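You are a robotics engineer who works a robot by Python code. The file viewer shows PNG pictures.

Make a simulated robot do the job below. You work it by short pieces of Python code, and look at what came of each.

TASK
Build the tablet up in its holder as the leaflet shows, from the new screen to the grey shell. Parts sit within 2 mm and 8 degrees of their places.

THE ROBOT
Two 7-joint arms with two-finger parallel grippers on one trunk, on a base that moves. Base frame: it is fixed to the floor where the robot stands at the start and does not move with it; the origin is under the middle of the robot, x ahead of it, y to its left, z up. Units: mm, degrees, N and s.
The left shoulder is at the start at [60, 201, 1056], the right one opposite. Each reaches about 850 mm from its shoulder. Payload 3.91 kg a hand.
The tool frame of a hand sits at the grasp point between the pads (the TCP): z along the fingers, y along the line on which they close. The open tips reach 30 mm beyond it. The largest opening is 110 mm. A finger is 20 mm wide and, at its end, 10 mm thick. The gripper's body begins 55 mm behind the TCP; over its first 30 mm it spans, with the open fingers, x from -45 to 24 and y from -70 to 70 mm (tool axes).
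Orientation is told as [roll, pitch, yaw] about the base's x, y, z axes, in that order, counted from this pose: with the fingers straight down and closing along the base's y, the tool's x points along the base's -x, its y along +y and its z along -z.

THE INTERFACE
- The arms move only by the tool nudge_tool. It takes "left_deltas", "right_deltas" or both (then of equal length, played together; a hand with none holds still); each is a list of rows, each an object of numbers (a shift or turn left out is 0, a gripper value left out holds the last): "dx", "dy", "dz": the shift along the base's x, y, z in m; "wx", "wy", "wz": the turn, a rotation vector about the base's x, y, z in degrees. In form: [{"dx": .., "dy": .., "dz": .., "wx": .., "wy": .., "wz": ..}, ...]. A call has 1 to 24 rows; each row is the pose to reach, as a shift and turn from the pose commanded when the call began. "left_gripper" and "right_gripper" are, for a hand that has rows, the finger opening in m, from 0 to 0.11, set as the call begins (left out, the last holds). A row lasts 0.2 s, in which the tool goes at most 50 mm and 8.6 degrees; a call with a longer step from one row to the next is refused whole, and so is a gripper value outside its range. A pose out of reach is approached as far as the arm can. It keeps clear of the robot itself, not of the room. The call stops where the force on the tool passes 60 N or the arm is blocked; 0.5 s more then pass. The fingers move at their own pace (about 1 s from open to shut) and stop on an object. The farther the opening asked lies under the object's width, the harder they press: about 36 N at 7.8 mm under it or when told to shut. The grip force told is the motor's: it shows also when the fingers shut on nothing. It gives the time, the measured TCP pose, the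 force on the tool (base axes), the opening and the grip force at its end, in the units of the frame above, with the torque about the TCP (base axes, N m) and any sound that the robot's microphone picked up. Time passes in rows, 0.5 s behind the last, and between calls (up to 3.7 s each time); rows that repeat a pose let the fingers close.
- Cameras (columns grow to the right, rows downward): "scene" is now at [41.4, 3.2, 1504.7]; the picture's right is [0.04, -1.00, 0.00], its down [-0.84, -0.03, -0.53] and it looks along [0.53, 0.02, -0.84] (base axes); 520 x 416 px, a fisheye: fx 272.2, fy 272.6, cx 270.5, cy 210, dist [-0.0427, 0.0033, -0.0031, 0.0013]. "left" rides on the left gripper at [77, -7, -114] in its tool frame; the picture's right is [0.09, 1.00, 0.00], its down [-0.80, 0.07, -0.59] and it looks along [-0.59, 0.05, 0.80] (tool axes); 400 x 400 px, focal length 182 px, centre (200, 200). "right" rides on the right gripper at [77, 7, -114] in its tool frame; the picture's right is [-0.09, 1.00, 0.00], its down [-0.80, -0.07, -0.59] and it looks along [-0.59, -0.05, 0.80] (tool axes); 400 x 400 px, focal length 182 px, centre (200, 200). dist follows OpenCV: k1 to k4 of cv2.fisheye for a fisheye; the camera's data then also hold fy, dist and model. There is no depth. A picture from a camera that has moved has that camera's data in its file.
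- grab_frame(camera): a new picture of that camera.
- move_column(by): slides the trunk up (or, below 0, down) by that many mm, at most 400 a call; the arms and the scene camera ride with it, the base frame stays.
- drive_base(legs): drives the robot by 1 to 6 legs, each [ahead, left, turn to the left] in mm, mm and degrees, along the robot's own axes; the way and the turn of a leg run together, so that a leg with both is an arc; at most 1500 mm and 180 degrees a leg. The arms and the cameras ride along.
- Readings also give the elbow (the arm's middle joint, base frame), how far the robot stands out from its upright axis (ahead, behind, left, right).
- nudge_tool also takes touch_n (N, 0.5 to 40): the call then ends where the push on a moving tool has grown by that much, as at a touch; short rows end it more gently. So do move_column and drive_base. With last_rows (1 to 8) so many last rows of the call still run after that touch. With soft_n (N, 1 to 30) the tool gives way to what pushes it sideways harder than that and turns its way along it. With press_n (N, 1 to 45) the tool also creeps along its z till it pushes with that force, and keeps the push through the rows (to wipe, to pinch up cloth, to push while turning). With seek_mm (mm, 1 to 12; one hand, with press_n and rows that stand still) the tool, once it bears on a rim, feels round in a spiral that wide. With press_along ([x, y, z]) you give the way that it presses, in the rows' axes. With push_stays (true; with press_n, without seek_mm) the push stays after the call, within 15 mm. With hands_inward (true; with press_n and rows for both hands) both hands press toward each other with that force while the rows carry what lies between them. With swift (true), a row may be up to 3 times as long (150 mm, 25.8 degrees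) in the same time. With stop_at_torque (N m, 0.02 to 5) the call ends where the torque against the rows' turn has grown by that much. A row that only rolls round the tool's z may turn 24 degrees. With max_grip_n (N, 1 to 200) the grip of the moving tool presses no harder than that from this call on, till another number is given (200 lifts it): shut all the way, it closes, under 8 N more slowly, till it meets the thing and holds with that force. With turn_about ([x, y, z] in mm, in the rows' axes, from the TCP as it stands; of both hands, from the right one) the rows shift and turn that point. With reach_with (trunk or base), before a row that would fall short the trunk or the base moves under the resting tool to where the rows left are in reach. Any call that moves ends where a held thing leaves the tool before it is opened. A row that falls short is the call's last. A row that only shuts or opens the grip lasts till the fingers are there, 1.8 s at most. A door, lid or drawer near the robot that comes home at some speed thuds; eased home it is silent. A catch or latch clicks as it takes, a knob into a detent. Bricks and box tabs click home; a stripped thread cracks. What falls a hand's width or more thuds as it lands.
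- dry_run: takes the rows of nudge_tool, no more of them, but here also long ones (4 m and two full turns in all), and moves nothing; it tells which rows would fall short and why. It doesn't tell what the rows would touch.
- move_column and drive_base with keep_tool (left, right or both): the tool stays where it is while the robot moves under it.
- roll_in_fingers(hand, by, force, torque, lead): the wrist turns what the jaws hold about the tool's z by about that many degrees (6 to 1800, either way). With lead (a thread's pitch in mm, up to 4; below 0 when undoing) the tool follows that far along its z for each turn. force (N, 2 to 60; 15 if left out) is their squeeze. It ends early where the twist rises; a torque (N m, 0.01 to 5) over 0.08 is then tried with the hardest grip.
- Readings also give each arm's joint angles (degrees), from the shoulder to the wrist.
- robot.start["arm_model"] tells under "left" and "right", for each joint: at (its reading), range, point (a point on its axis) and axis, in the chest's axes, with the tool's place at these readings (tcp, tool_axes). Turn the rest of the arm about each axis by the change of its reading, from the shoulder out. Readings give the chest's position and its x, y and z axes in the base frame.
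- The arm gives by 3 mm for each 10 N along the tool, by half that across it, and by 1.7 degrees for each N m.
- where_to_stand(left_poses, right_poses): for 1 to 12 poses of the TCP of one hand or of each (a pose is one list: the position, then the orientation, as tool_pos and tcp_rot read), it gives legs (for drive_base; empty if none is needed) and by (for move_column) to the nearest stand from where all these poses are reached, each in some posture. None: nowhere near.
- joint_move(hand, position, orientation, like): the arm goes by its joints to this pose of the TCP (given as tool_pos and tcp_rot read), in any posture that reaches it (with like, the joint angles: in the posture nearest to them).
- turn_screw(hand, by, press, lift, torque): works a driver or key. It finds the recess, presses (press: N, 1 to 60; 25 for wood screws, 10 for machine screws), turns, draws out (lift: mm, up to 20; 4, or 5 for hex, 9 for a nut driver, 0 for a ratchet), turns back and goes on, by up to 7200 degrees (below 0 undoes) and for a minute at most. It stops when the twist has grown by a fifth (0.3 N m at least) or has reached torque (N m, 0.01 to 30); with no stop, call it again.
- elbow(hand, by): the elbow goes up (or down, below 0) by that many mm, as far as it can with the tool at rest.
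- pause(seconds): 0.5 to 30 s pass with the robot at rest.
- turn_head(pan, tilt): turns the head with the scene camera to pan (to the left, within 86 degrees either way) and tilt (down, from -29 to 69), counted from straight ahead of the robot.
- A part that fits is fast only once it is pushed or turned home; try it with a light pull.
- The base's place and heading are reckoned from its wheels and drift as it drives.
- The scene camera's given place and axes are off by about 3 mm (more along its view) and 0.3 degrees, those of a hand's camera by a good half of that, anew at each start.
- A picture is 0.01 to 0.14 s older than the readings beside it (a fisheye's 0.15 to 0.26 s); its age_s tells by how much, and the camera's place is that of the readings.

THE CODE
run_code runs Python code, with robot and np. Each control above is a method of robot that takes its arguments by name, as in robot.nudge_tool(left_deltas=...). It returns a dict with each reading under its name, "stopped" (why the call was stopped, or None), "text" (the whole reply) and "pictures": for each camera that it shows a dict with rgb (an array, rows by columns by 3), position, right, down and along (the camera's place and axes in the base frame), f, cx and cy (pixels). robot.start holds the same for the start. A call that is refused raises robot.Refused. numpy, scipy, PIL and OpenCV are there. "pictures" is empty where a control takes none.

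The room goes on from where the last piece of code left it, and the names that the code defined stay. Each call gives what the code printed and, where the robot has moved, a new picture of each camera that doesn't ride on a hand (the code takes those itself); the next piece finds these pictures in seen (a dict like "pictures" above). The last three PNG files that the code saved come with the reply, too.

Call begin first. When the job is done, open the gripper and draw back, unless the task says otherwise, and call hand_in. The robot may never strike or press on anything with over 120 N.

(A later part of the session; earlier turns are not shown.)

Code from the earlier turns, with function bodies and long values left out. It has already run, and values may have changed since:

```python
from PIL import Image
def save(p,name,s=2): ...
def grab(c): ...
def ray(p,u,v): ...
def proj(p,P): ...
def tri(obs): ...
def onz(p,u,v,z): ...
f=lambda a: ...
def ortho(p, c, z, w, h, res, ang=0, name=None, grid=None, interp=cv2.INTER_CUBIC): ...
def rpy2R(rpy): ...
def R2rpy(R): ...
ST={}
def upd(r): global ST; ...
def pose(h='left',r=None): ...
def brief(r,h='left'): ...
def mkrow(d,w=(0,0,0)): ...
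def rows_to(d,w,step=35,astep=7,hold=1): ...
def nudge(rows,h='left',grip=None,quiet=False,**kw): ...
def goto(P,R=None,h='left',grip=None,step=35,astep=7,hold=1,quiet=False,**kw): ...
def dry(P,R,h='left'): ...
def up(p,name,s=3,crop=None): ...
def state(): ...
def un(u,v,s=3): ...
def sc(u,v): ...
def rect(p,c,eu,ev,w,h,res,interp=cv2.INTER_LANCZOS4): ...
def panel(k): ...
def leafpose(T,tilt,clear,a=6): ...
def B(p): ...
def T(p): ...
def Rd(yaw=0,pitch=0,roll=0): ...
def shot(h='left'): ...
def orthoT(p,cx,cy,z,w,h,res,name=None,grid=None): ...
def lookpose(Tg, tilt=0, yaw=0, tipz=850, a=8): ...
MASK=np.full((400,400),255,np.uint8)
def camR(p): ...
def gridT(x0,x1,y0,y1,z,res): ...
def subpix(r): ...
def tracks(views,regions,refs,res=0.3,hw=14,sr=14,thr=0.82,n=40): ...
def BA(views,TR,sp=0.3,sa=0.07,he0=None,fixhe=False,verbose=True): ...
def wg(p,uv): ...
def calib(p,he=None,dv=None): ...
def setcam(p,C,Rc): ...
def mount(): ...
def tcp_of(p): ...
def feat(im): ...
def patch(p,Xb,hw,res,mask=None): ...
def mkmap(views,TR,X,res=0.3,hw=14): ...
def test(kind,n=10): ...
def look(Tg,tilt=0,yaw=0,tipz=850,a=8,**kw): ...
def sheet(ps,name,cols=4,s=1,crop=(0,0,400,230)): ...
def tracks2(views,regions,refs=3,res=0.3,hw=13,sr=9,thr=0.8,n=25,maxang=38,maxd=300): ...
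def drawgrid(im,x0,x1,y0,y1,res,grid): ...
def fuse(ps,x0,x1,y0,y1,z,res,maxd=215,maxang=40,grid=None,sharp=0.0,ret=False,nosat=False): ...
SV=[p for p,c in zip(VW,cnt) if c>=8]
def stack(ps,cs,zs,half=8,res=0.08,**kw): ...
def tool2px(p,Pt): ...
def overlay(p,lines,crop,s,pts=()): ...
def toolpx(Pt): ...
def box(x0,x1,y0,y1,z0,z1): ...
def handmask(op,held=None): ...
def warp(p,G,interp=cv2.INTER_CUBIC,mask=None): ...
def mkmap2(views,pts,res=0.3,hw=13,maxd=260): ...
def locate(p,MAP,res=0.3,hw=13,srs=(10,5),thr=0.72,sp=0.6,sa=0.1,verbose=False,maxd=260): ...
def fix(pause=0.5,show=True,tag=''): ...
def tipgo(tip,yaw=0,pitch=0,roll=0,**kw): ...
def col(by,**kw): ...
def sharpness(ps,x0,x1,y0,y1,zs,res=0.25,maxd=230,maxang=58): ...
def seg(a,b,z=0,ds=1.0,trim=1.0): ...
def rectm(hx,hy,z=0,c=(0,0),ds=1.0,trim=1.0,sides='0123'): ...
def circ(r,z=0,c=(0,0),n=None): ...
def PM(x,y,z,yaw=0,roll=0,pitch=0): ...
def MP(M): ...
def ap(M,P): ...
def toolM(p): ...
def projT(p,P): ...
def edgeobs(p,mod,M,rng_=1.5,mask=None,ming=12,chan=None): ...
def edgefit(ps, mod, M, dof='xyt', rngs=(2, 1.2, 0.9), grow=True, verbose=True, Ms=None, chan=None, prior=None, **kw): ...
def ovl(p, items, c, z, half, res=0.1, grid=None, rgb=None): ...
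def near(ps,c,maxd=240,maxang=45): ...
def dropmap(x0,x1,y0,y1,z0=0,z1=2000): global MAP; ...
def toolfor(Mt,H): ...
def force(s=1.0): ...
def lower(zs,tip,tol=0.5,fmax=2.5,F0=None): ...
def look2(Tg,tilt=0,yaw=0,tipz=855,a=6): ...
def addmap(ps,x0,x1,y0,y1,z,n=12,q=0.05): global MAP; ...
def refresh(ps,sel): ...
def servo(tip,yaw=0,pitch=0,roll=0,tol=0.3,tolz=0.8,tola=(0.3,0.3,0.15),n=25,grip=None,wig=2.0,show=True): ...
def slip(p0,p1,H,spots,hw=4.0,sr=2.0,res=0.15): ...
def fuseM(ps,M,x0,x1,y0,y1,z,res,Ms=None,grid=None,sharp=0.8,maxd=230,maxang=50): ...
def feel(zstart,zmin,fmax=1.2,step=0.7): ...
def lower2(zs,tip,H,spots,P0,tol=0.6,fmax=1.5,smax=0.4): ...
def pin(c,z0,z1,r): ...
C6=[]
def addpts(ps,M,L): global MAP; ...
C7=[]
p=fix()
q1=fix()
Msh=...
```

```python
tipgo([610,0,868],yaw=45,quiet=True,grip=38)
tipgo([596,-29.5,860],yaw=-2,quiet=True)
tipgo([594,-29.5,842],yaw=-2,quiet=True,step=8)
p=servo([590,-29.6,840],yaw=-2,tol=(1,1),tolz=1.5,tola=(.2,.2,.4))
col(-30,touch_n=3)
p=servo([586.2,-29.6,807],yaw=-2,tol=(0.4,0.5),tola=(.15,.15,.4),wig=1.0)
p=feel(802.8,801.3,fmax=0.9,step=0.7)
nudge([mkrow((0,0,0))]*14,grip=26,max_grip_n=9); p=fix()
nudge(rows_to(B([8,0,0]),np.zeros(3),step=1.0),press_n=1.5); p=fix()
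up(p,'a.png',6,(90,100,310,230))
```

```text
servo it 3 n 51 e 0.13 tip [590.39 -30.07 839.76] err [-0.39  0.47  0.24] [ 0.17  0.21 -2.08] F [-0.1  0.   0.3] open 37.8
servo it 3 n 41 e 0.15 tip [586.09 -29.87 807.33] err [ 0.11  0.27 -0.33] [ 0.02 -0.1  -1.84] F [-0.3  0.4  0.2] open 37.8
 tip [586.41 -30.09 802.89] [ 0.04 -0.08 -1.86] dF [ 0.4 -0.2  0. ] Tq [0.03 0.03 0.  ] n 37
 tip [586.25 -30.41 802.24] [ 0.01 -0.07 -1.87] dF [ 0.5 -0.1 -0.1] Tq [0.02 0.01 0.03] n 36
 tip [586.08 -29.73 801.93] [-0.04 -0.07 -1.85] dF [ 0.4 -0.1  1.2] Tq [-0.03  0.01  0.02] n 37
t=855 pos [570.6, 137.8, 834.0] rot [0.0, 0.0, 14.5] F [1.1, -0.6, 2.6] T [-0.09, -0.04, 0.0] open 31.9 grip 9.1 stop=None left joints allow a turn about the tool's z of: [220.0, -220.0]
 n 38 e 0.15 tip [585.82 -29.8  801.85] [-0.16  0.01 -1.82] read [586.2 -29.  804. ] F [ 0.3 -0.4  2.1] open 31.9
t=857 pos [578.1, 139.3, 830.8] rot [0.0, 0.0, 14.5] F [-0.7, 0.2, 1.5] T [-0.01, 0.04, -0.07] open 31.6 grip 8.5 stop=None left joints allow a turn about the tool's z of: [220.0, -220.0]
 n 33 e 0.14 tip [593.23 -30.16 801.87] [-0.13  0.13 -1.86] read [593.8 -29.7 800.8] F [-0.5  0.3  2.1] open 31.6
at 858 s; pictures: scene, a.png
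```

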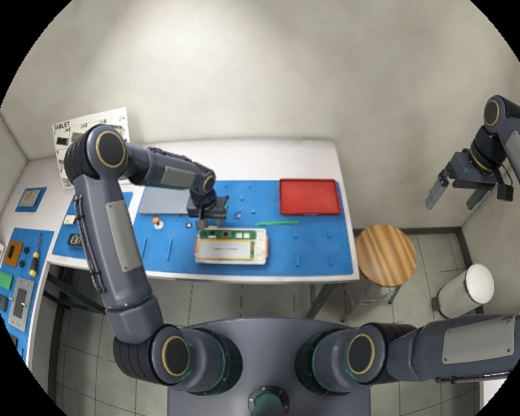

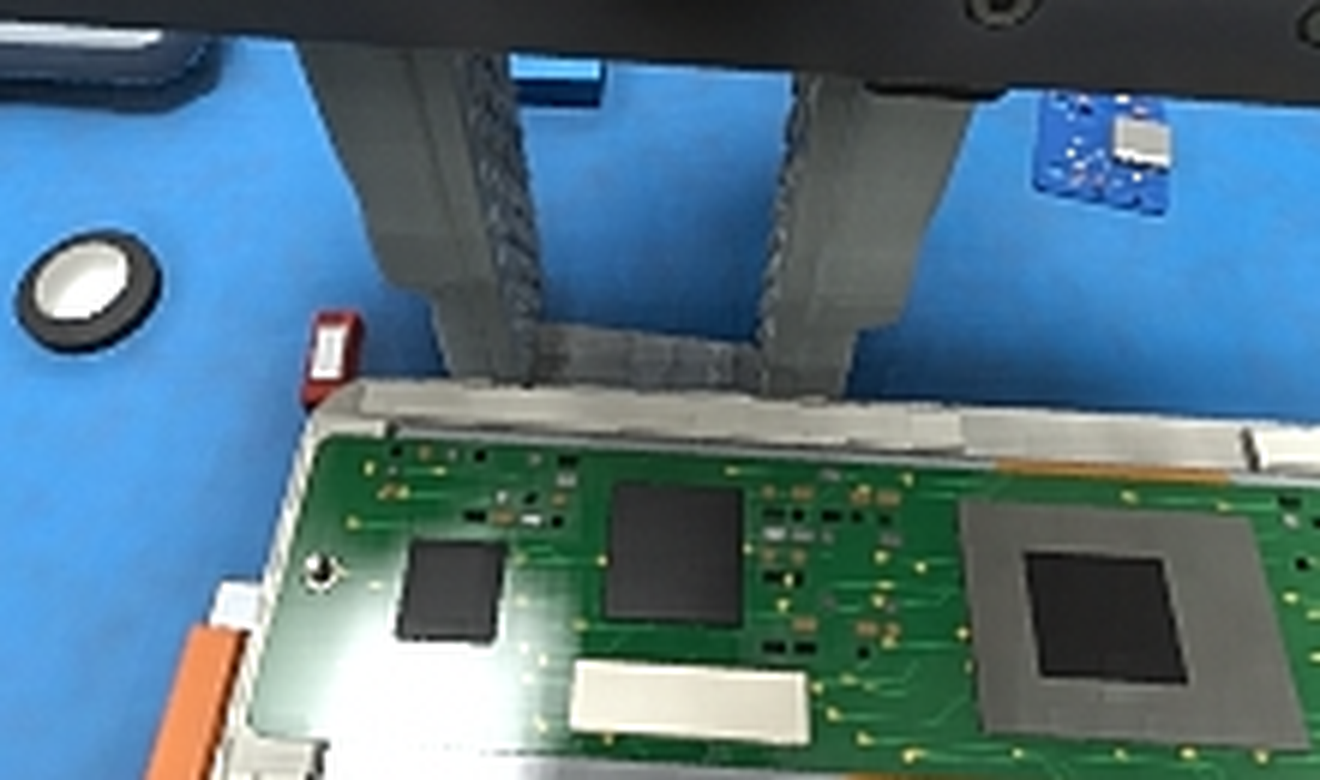

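```python
nudge(rows_to(B([29,-16,0]),np.zeros(3),step=1.6),press_n=1.5); p=fix()
nudge([mkrow((0,0,0))]*4,grip=38,quiet=True); col(6); p=fix()
Msh=edgefit(p,rectm(12.1,16.1,trim=2),PM(611,-46,803.55,-2),'xyt',grow=True,chan=[-1,0,0],rngs=(3,1.5,1))
up(p,'a.png',6,(90,100,310,230))
```

```text
t=862 pos [610.6, 132.0, 831.4] rot [0.0, 0.1, 14.5] F [-2.0, 0.6, 2.4] T [-0.03, 0.03, -0.03] open 31.6 grip 8.5 stop=None left joints allow a turn about the tool's z of: [220.0, -210.0]
 n 52 e 0.19 tip [622.97 -45.95 801.96] [-0.07  0.07 -1.84] read [623.2 -46.  801.4] F [-0.8  1.5  3. ] open 31.6
 n 54 e 0.21 tip [623.42 -46.26 807.3 ] [-0.09 -0.13 -1.84] read [623.9 -45.3 807.1] F [-1.   1.   1.5] open 37.8
  fit n 93 mad 0.10 {'g': -0.03} [610.96 -45.53 803.55  -2.08   0.     0.  ]
at 865 s; pictures: scene, a.png
```

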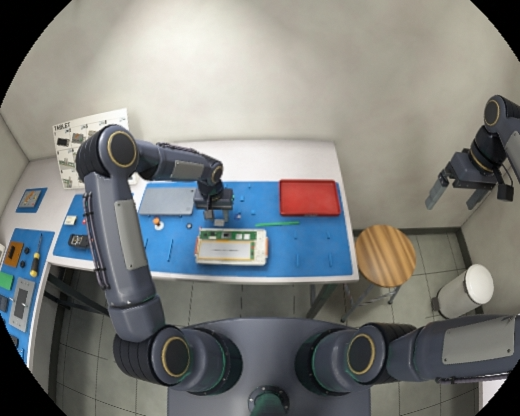

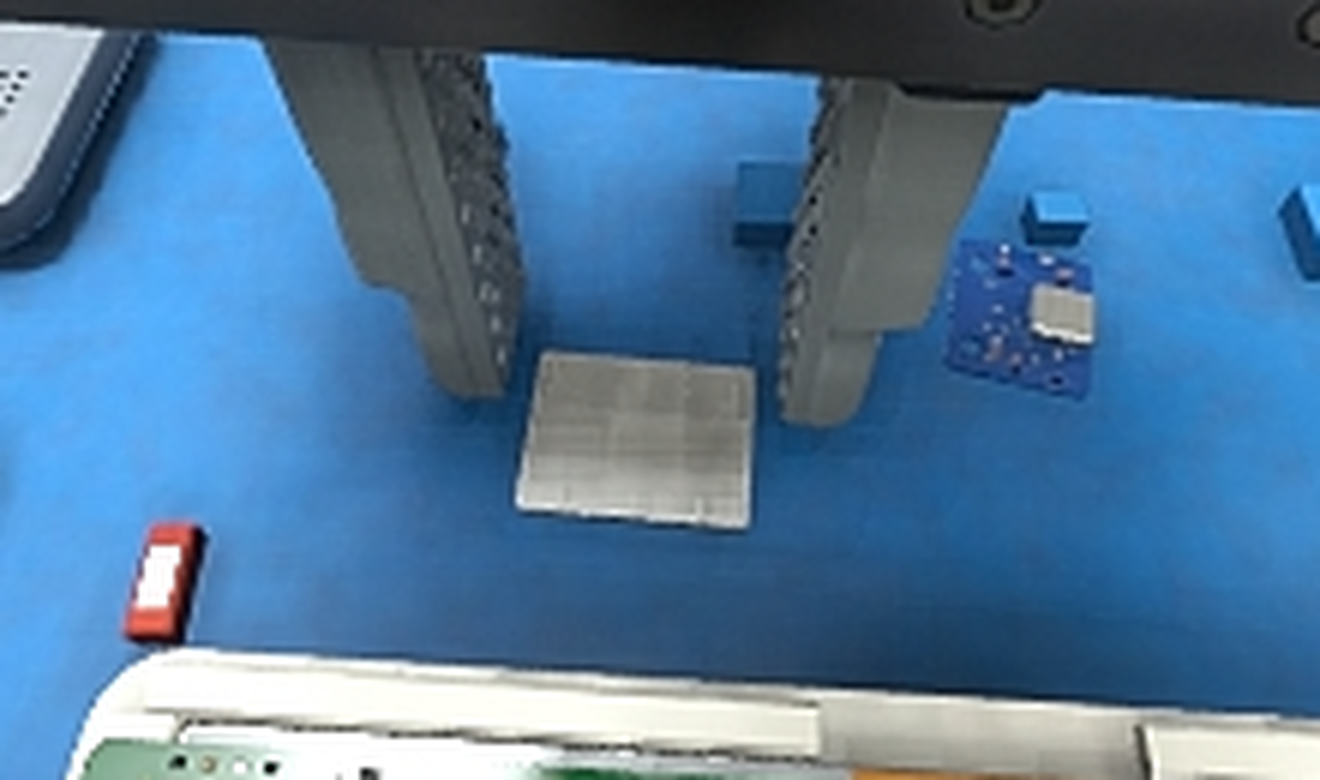

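```python
p=servo([611,-45.6,807],yaw=-2.0,tol=(0.6,0.4),tola=(.15,.15,.3))
p=feel(802.8,801.3,fmax=0.9,step=0.7)
nudge([mkrow((0,0,0))]*14,grip=26,max_grip_n=9); p=fix(); Pg=p
mSh2=rectm(12.1,16.1,trim=2,sides='02')
M=edgefit(p,mSh2,Msh,'xt',grow=True,chan=[-1,0,0]); H=np.linalg.inv(toolM(p))@M; print(MP(H).round(2))
for i in range(3):
    r=col(1.5); p=fix(); H2=edgefit(p,mSh2,H,'xt',Ms=[toolM(p)],grow=True,chan=[-1,0,0]); print(ST['left_finger_force'])
    if r['stopped']: break
up(p,'a.png',8,(130,120,270,210))
```

```text
servo it 19 n 48 e 0.14 tip [611.1  -45.2  806.73] err [-0.1  -0.4   0.27] [-0.05 -0.05 -1.84] F [ 0.1  0.5 -0.3] open 37.8
 tip [610.74 -44.92 802.86] [-0.1  -0.02 -1.85] dF [-0.4  0.  -0.1] Tq [0.02 0.01 0.03] n 43
 tip [611.58 -45.26 802.27] [-0.06 -0.05 -1.84] dF [-0.6  0.3 -0.2] Tq [-0.03  0.02  0.01] n 42
 tip [611.52 -45.52 801.9 ] [-0.12 -0.05 -1.84] dF [0.2 0.9 1.1] Tq [-0.   -0.01 -0.02] n 43
t=893 pos [598.7, 129.3, 832.1] rot [0.1, 0.0, 14.6] F [1.0, 1.7, 2.6] T [0.0, -0.01, 0.0] open 31.7 grip 10.2 stop=None left joints allow a turn about the tool's z of: [220.0, -210.0]
 n 44 e 0.19 tip [611.3  -45.54 801.88] [-0.15  0.06 -1.83] read [610.8 -45.1 802.1] F [0.6 0.5 1.5] open 31.7
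  fit n 56 mad 0.08 {'g': 0.27} [611.52 -45.55 803.55   0.51   0.     0.  ]
[  -0.22   -0.01   28.33  177.66 -179.85    0.06]
 n 44 e 0.17 tip [611.1  -44.94 803.26] [-0.11  0.07 -1.84] read [612.1 -46.  803. ] F [ 0.6 -0.9 -0.1] open 31.8
  fit n 56 mad 0.06 {'g': 0.29} [  -0.18   -0.02   28.33  177.67 -179.85    0.06]
10.5
 n 45 e 0.20 tip [610.98 -45.27 804.69] [-0.1   0.08 -1.84] read [610.  -45.2 805.1] F [-0.1 -0.5  0.3] open 31.8
  fit n 56 mad 0.08 {'g': 0.32} [  -0.17   -0.02   28.33  177.65 -179.85    0.06]
10.2
 n 48 e 0.16 tip [610.8  -45.65 806.01] [-0.08  0.09 -1.83] read [611.5 -47.9 806.5] F [-0.2  0.8 -0.7] open 31.8
  fit n 56 mad 0.08 {'g': 0.34} [  -0.13   -0.02   28.33  177.5  -179.85    0.06]
10.4
at 897 s; pictures: scene, a.png
```

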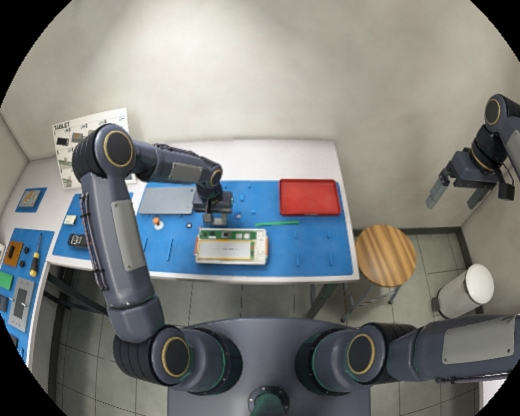

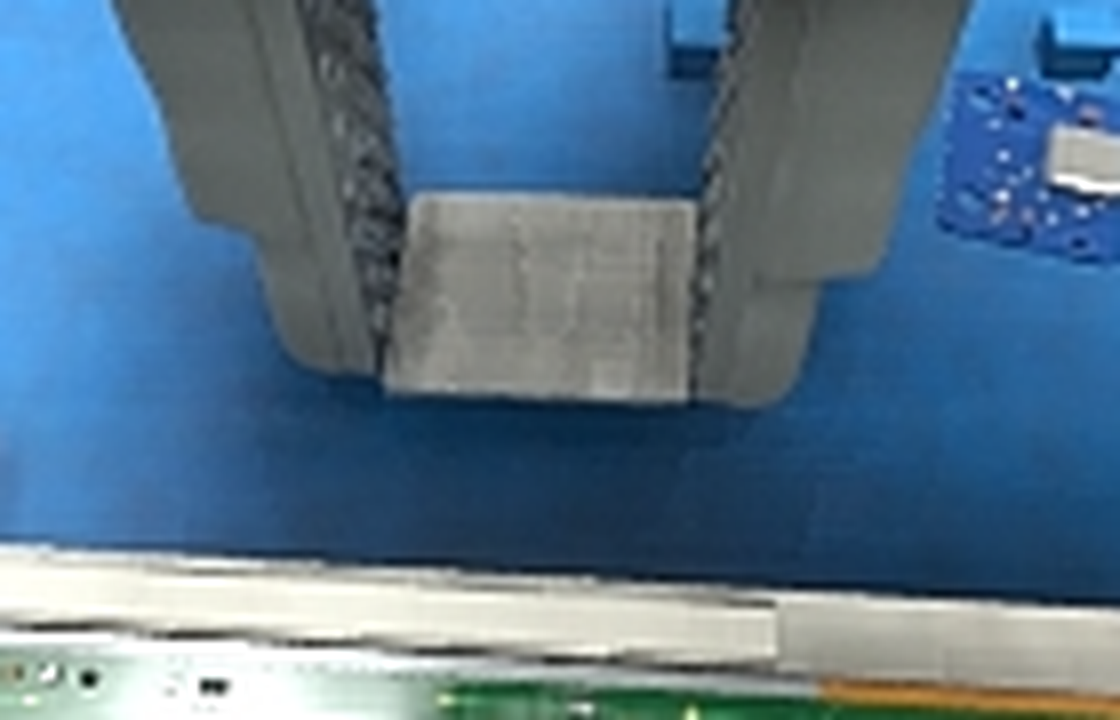

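```python
full=np.full((400,400),255,np.uint8)
for q in (Pg,p):
    H2=edgefit(q,rectm(12.1,16.1,trim=2),H,'xytr',Ms=[toolM(q)],grow=True,mask=full,chan=[-1,0,0],prior=dict(r=1e-4,t=1e-4))
upd(robot.pause(seconds=3)); p=fix(pause=0)
H2=edgefit(p,mSh2,H,'xt',Ms=[toolM(p)],grow=True,chan=[-1,0,0])
Hs=PM(-0.15,0,28.33,180,180,0)
Image.fromarray(np.hstack([ovl(q,[(ap(toolM(q)@Hs,rectm(12.1,16.1)[:,:3]),(255,0,0))],toolM(q)[:2,3],(toolM(q)@Hs)[2,3],(18,24),0.06) for q in (Pg,p)])).save('a.png')
```

```text
fit n 100 mad 0.12 {'g': 0.23} [  -0.19    0.45   28.34 -179.13  174.02    0.14]
  fit n 100 mad 0.12 {'g': 0.3} [  -0.1     0.5    28.33 -179.02  173.35    0.1 ]
 n 48 e 0.15 tip [610.81 -45.62 805.96] [-0.08  0.09 -1.83] read [611.5 -47.9 806.5] F [-0.8 -0.8  0.3] open 31.8
  fit n 56 mad 0.06 {'g': 0.35} [  -0.13   -0.02   28.33  177.45 -179.85    0.06]
at 900 s; pictures: scene, a.png
```

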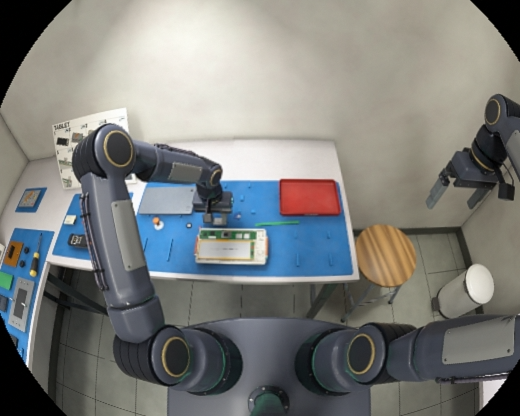

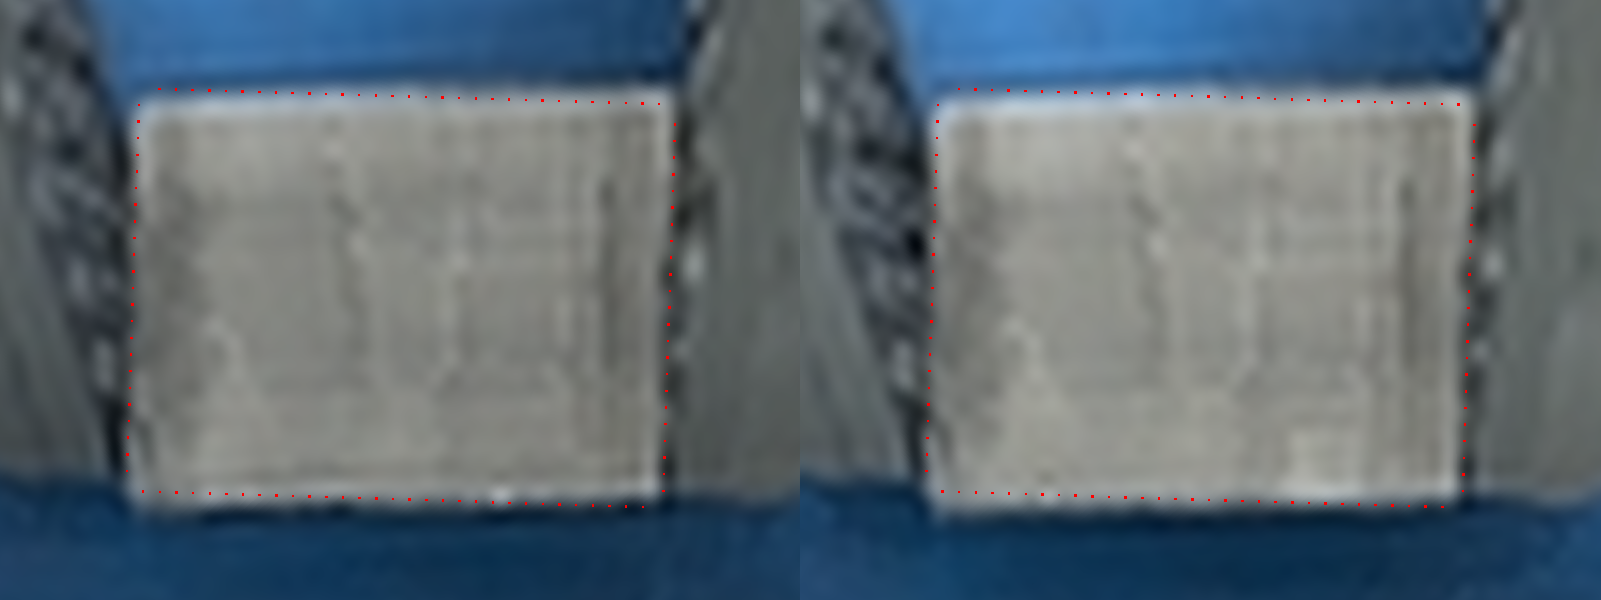

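```python
H=PM(0.4,0.2,28.3,180,180,0); HELD=ap(H,box(-14,14,-18,18,-2,4))
Mpad=edgefit(near(C6,[549,-79,833.7],230,45),rectm(11,15,trim=2),PM(549,-79.2,833.72,-.27),'xy',grow=True)
tip,e=toolfor(PM(*Mpad[:2,3],834.3,-0.27),H); print(tip,e)
r=col(42); 
if not r['stopped']:
    tipgo([tip[0],tip[1],848],yaw=e[2],quiet=True,step=8)
    brief(ST)
    p=servo([tip[0],tip[1],841],yaw=e[2],tol=1,tolz=1.5)
    p=servo([tip[0],tip[1],835.8],yaw=e[2],tol=0.22,tolz=0.6,tola=(.25,.25,.3))
    H2=edgefit(p,mSh2,PM(-.13,0,28.33,177.45,180,0),'xt',Ms=[toolM(p)],grow=True)
up(p,'a.png',8,(110,110,290,210))
```

```text
fit n 813 mad 0.09 {'g': -0.06} [549.05 -79.27 833.72  -0.27   0.     0.  ]
[549.44910116 -79.47292189 832.6       ] [ 0.    0.   -0.27]
t=904 pos [549.2, 77.7, 877.3] rot [0.2, -0.4, 16.2] F [0.0, 0.3, -0.1] T [0.0, -0.01, -0.01] open 31.8 grip 9.4 stop=None left joints allow a turn about the tool's z of: [240.0, -210.0]
servo it 2 n 62 e 0.11 tip [548.65 -79.24 839.95] err [ 0.8  -0.23  1.05] [ 0.1   0.23 -0.36] F [ 0.1  0.4 -0.3] open 31.8
servo it 17 n 62 e 0.11 tip [549.52 -79.36 835.63] err [-0.07 -0.12  0.17] [ 0.08 -0.28 -0.33] F [-0.4  0.   0.2] open 31.8
  fit n 49 mad 0.15 {'g': 0.37} [ -0.27   0.01  28.33 177.83 180.     0.  ]
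at 922 s; pictures: scene, a.png
```

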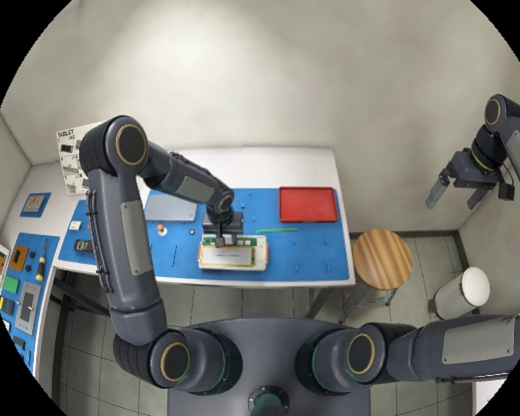

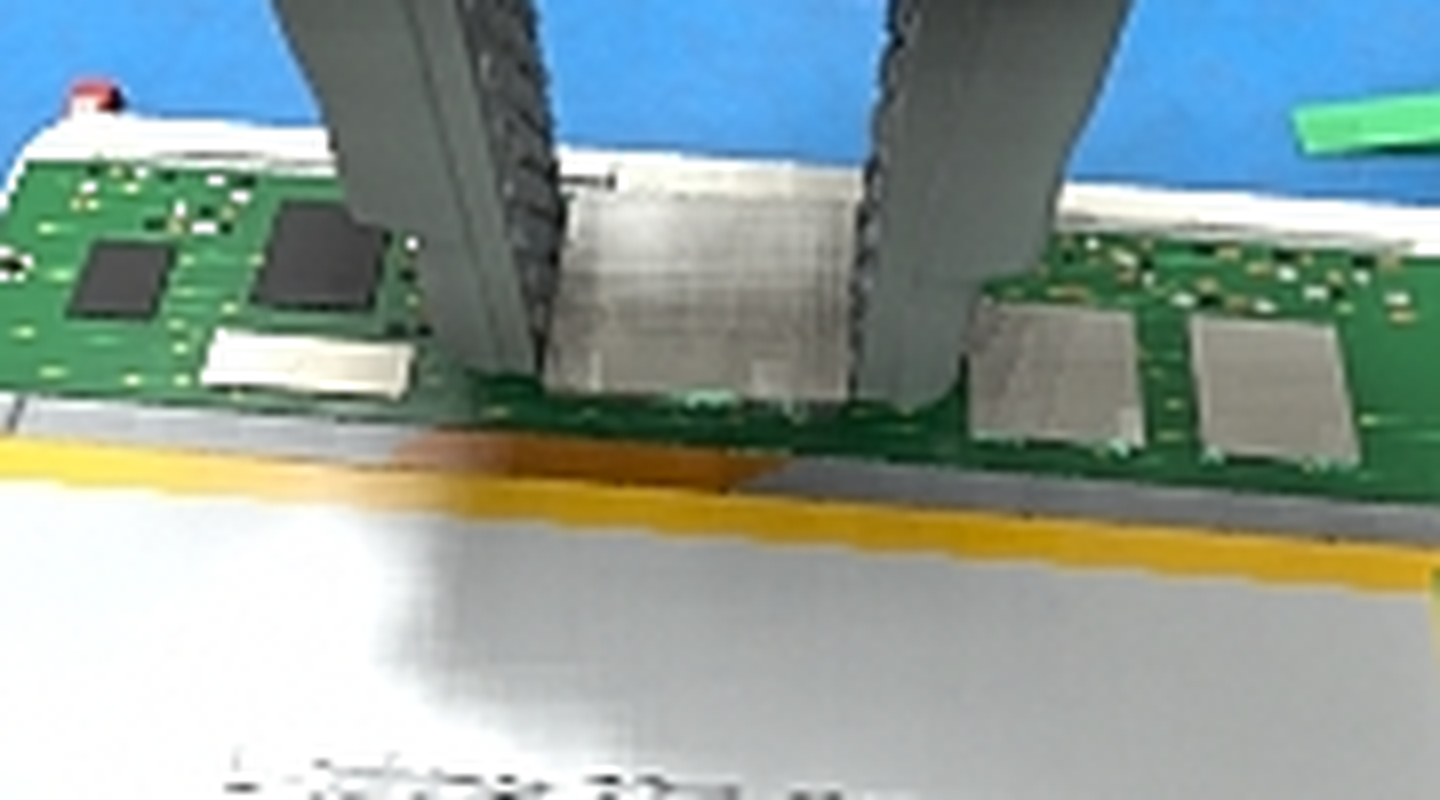

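```python
p=feel(834.2,832.3,fmax=1.0,step=0.8)
H2=edgefit(p,mSh2,PM(-.13,0,28.33,177.45,180,0),'xt',Ms=[toolM(p)],grow=True)
up(p,'a.png',8,(110,110,290,210))
```

```text
tip [549.34 -79.32 834.53] [ 0.12 -0.26 -0.32] dF [-0.  -0.3  0. ] Tq [-0.04 -0.03  0.01] n 65
 tip [549.16 -79.34 833.41] [ 0.13 -0.21 -0.32] dF [-0.7 -0.2  0.1] Tq [-0.01  0.02 -0.02] n 64
 tip [549.15 -79.35 833.42] [ 0.14 -0.21 -0.32] dF [-0.5  0.1  0.1] Tq [0.02 0.01 0.01] n 65
 tip [549.11 -79.11 832.78] [ 0.12 -0.25 -0.33] dF [-0.   1.1  1.9] Tq [ 0.03  0.   -0.02] n 63
  fit n 54 mad 0.14 {'g': 0.24} [ -0.16   0.    28.33 177.93 180.     0.  ]
at 929 s; pictures: scene, a.png
```

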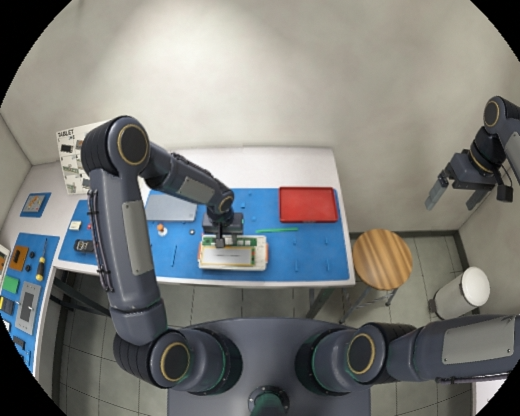

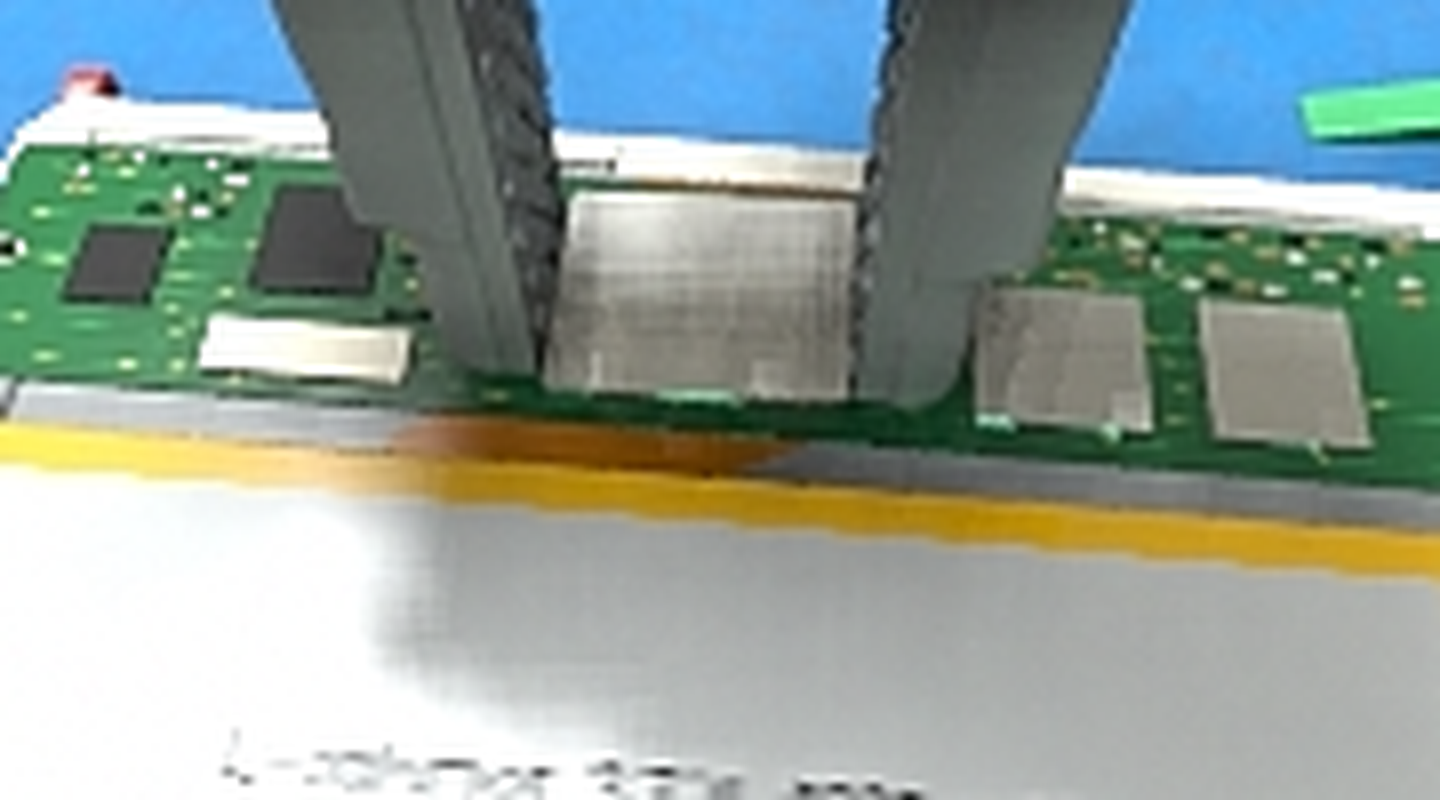

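```python
r=nudge([mkrow((0,0,0))]*6,grip=35.3); p=fix(); HELD=None
col(8); p=fix()
M=edgefit(p,rectm(12.1,16.1,trim=2),PM(549.05,-79.27,834.4,-.27),'xytr',grow=True,prior=dict(r=1e-4,t=1e-4))
up(p,'a.png',8,(110,100,290,210))
```

```text
t=931 pos [549.2, 79.3, 862.1] rot [0.2, -0.2, 16.1] F [-0.2, 1.0, 0.9] T [-0.02, -0.02, -0.01] open 35.3 grip 0.0 stop=None left joints allow a turn about the tool's z of: [240.0, -210.0]
 n 60 e 0.10 tip [549.01 -79.31 832.73] [ 0.13 -0.18 -0.34] read [549.3 -78.9 832.1] F [0.9 0.9 1.7] open 35.3
 n 61 e 0.10 tip [549.35 -78.88 840.24] [ 0.14 -0.12 -0.34] read [549.7 -78.8 840.5] F [ 0.  -0.2 -0.4] open 35.7
  fit n 62 mad 0.12 {'g': 0.1} [549.04 -78.84 834.4    0.03  -1.16   0.01]
at 933 s; pictures: scene, a.png
```

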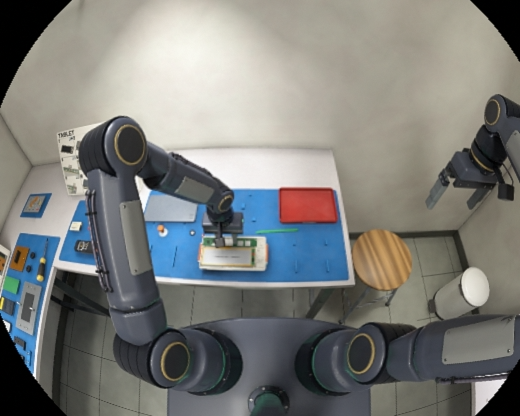

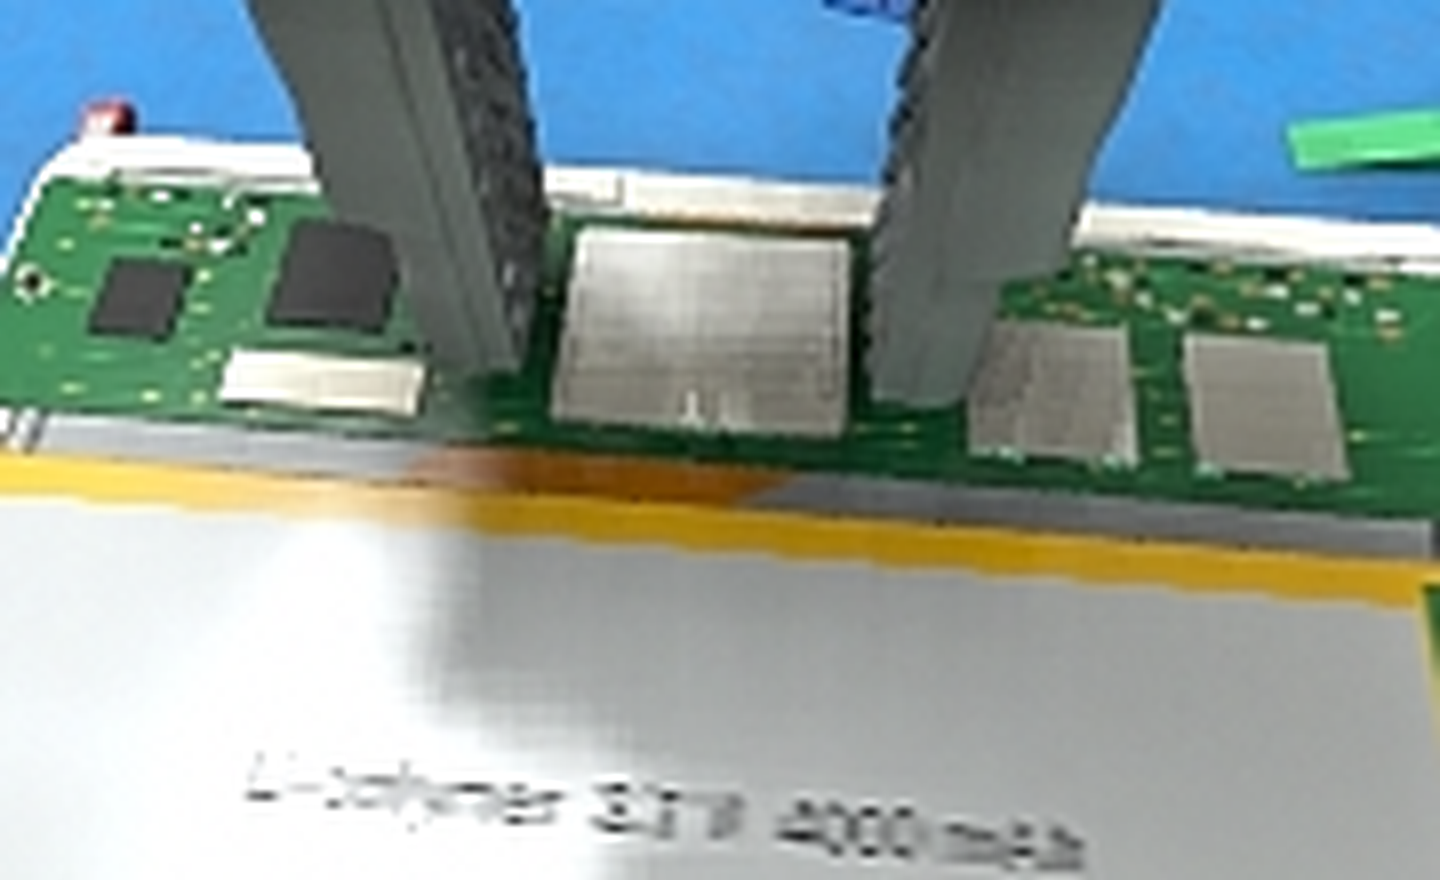

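```python
nudge([mkrow((0,0,0))]*8,grip=0,max_grip_n=14,quiet=True)
p=servo([549.1,-80,838],yaw=-0.27,tol=(0.8,1.0),tola=(.15,.15,.5))
p=feel(836,833,fmax=7,step=0.8)
col(8); p=fix()
nudge([mkrow((0,0,0))]*8,grip=50,quiet=True); p=fix()
M=edgefit(p,rectm(12.1,16.1,trim=2),PM(549.05,-79.27,834.4,-.27),'xytr',grow=True,prior=dict(r=1e-4,t=1e-4))
up(p,'a.png',8,(110,100,290,210))
```

```text
servo it 5 n 69 e 0.12 tip [548.76 -80.24 837.58] err [0.34 0.24 0.42] [-0.08 -0.15 -0.36] F [0.3 0.1 0. ] open 0.0
 tip [548.68 -80.2  836.47] [-0.08 -0.12 -0.38] dF [ 0.1  0.4 -0.4] Tq [ 0.   -0.03  0.01] n 70
 tip [548.49 -80.11 835.58] [-0.09 -0.16 -0.37] dF [0.4 0.1 0.3] Tq [-0.02  0.02  0.02] n 74
 tip [548.29 -80.6  834.9 ] [-0.09 -0.15 -0.37] dF [-0.   0.2  0.2] Tq [-0.01  0.01 -0.01] n 68
['heard: snap']
 tip [548.52 -80.36 834.64] [-0.07 -0.22 -0.37] dF [0.8 1.1 2.8] Tq [ 0.04 -0.03  0.01] n 71
 tip [548.5  -80.37 834.6 ] [-0.02 -0.19 -0.37] dF [0.7 1.2 4.7] Tq [ 0.03 -0.03  0.  ] n 69
 tip [548.52 -80.39 834.54] [ 0.   -0.19 -0.37] dF [0.4 1.5 7.6] Tq [ 0.07  0.01 -0.03] n 69
 n 69 e 0.12 tip [548.62 -80.34 840.38] [-0.11 -0.16 -0.38] read [548.4 -79.8 840.4] F [-0.4 -0.1  0.2] open 0.0
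 n 59 e 0.13 tip [548.33 -80.43 839.92] [ 0.01 -0.01 -0.37] read [548.  -79.9 839.9] F [0.2 0.3 0.2] open 50.4
  fit n 100 mad 0.16 {'g': 0.08} [548.92 -79.3  834.4    0.07   0.5   -0.  ]
at 955 s; pictures: scene, a.png
```

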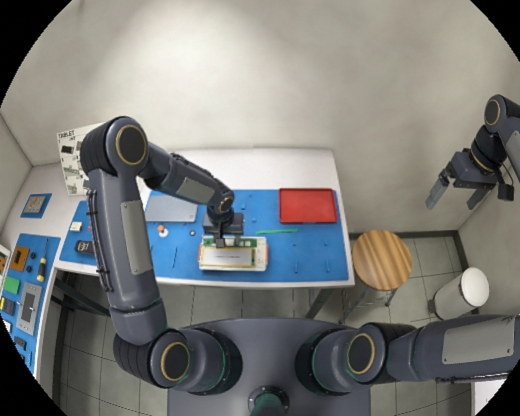

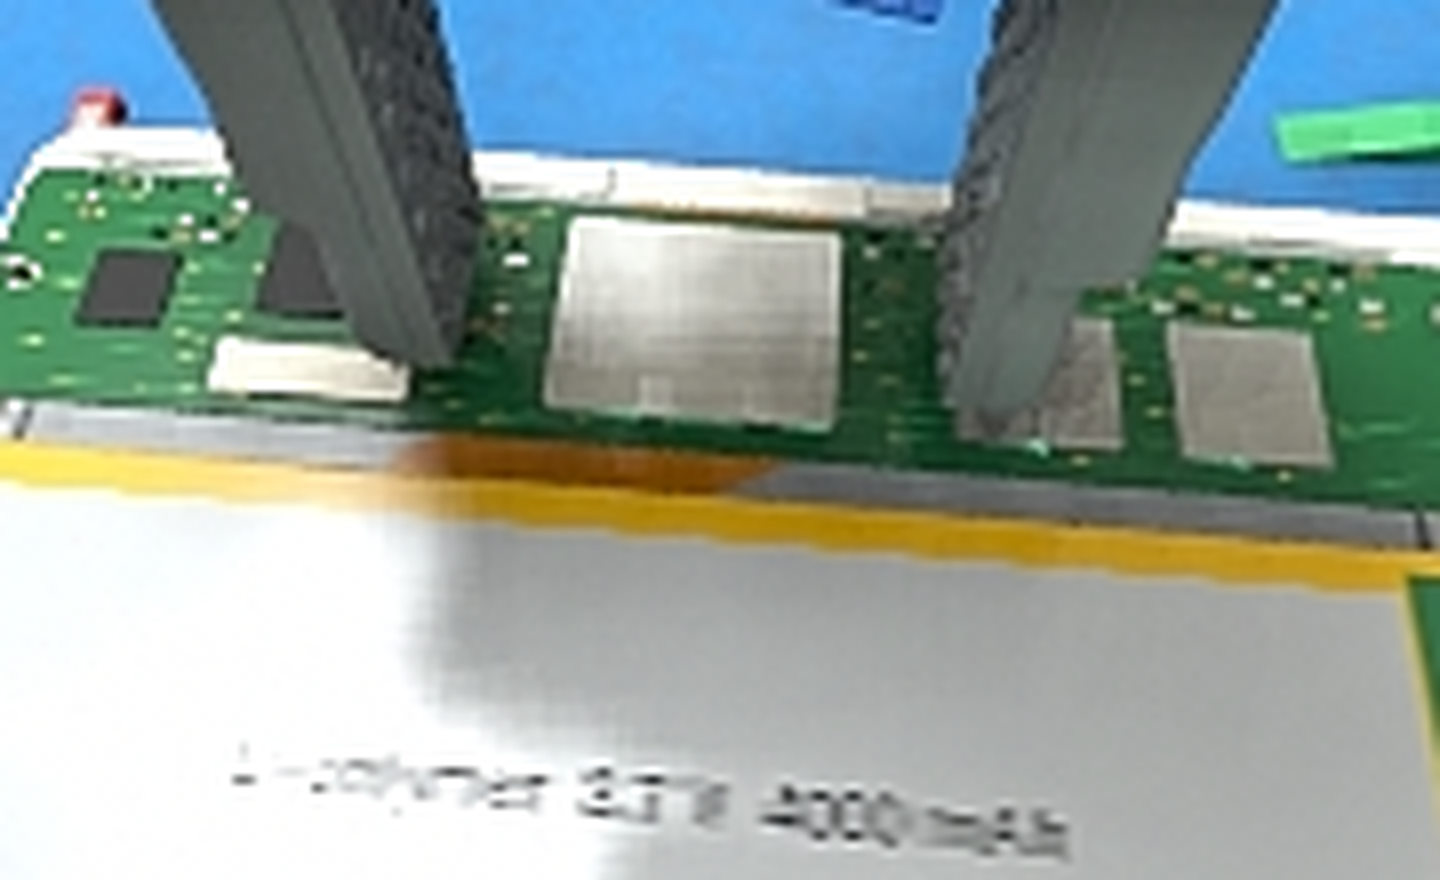

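```python
def press(xy,ztop,fmax,yaw=0,step=2.0,tol=1.0):
    p=servo([xy[0],xy[1],ztop+4],yaw=yaw,tol=tol,tolz=1.2,tola=(.25,.25,.6)); F0=force()
    col(ztop+0.3-p['tip'][2],touch_n=3)
    for i in range(12):
        col(-step); F=force(0.5)-F0; p=fix(pause=0,show=False); print('  ',p['tip'].round(2),F.round(1))
        if F[2]>fmax: break
    col(8+F[2]*0.3); return p
nudge([mkrow((0,0,0))]*8,grip=0,quiet=True)
tipgo([498.5,-82,843],quiet=True,step=15)
press((498.5,-82),834.9,18)
tipgo([549,-79,843],quiet=True,step=15)
press((549,-79.3),834.6,18)
```

```text
servo it 2 n 30 e 0.15 tip [498.95 -81.44 839.57] err [-0.45 -0.56 -0.67] [-0.13  0.11  0.02] F [-0.5  0.3  0.7] open 0.1
   [498.82 -81.8  835.23] [0.2 1.2 4.8]
   [498.83 -81.88 835.16] [-0.5  1.7 10. ]
   [498.83 -81.89 835.12] [-0.8  2.3 16.3]
   [498.85 -81.92 835.05] [-1.6  3.3 21.3]
servo it 3 n 73 e 0.12 tip [549.61 -78.71 838.16] err [-0.61 -0.59  0.44] [-0.2   0.1  -0.03] F [-0.5 -0.1  0.1] open 0.1
   [549.11 -78.7  834.6 ] [-0.5  0.7  3.1]
   [549.17 -78.71 834.46] [-1.4  1.8 10.3]
   [549.2  -78.72 834.39] [-1.8  2.5 15.1]
   [549.25 -78.71 834.31] [-2.2  1.5 20.4]
at 983 s; pictures: scene
```

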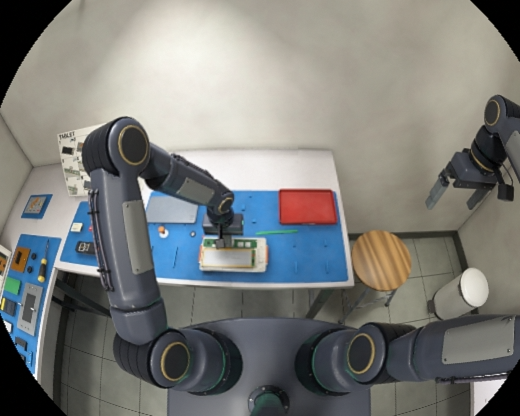

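```python
PV=SV+C7+[q1]
a=stack(PV,[(586.5,14.5)],[802,803.5,804.5,805.3,806,806.7,807.4],half=10,res=0.085,maxd=215,grid=2,maxang=55,nosat=False)
b=stack(PV,[(595.8,53.3)],[802,803.5,804.5,805.3,806,806.7,807.4],half=12,res=0.102,maxd=215,grid=4,maxang=55,nosat=False)
c=stack(PV,[(706,-65)],[809.5,810.5,811.3,812,812.8,813.6,814.4],half=10,res=0.085,maxd=230,grid=2,maxang=55,nosat=False)
w=min(a.shape[1],b.shape[1]); Image.fromarray(np.vstack([a[:,:w],b[:,:w],c[:,:w]])).save('a.png')
def crops(ps,c,hw=16,s=9):
    out=[]
    for q in ps:
        u,v=np.round(projT(q,c)).astype(int)
        if hw<=u<400-hw and hw<=v<400-hw and q.get('mask',MASK)[v,u]: out.append(np.array(Image.fromarray(q['rgb'][v-hw:v+hw,u-hw:u+hw]).rotate(180).resize((2*hw*s,2*hw*s),Image.LANCZOS)))
    return out
def best(ps,c,n=5,amin=25,amax=65):
    L=[]
    for q in ps:
        d=np.array(c)-T(q['position']); an=np.degrees(np.arccos(-d[2]/np.linalg.norm(d))); u,v=projT(q,c)
        if amin<an<amax and 20<u<380 and 20<v<220 and q.get('mask',MASK)[int(v),int(u)]: L.append((d@T(q['along']),id(q),q))
    return [x[2] for x in sorted(L,key=lambda x:x[:2])[:n]]
rows=[]
for c_ in [(586.5,14.5,804),(595.8,53.3,804),(706,-65,811),(702,6,804)]:
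    cr=crops(best(PV,c_,5),c_,18,9); 
    while len(cr)<5: cr.append(cr[0]*0)
    rows.append(np.hstack(cr))
Image.fromarray(np.vstack(rows)).save('b.png')
```

```text
at 983 s; pictures: a.png, b.png
```

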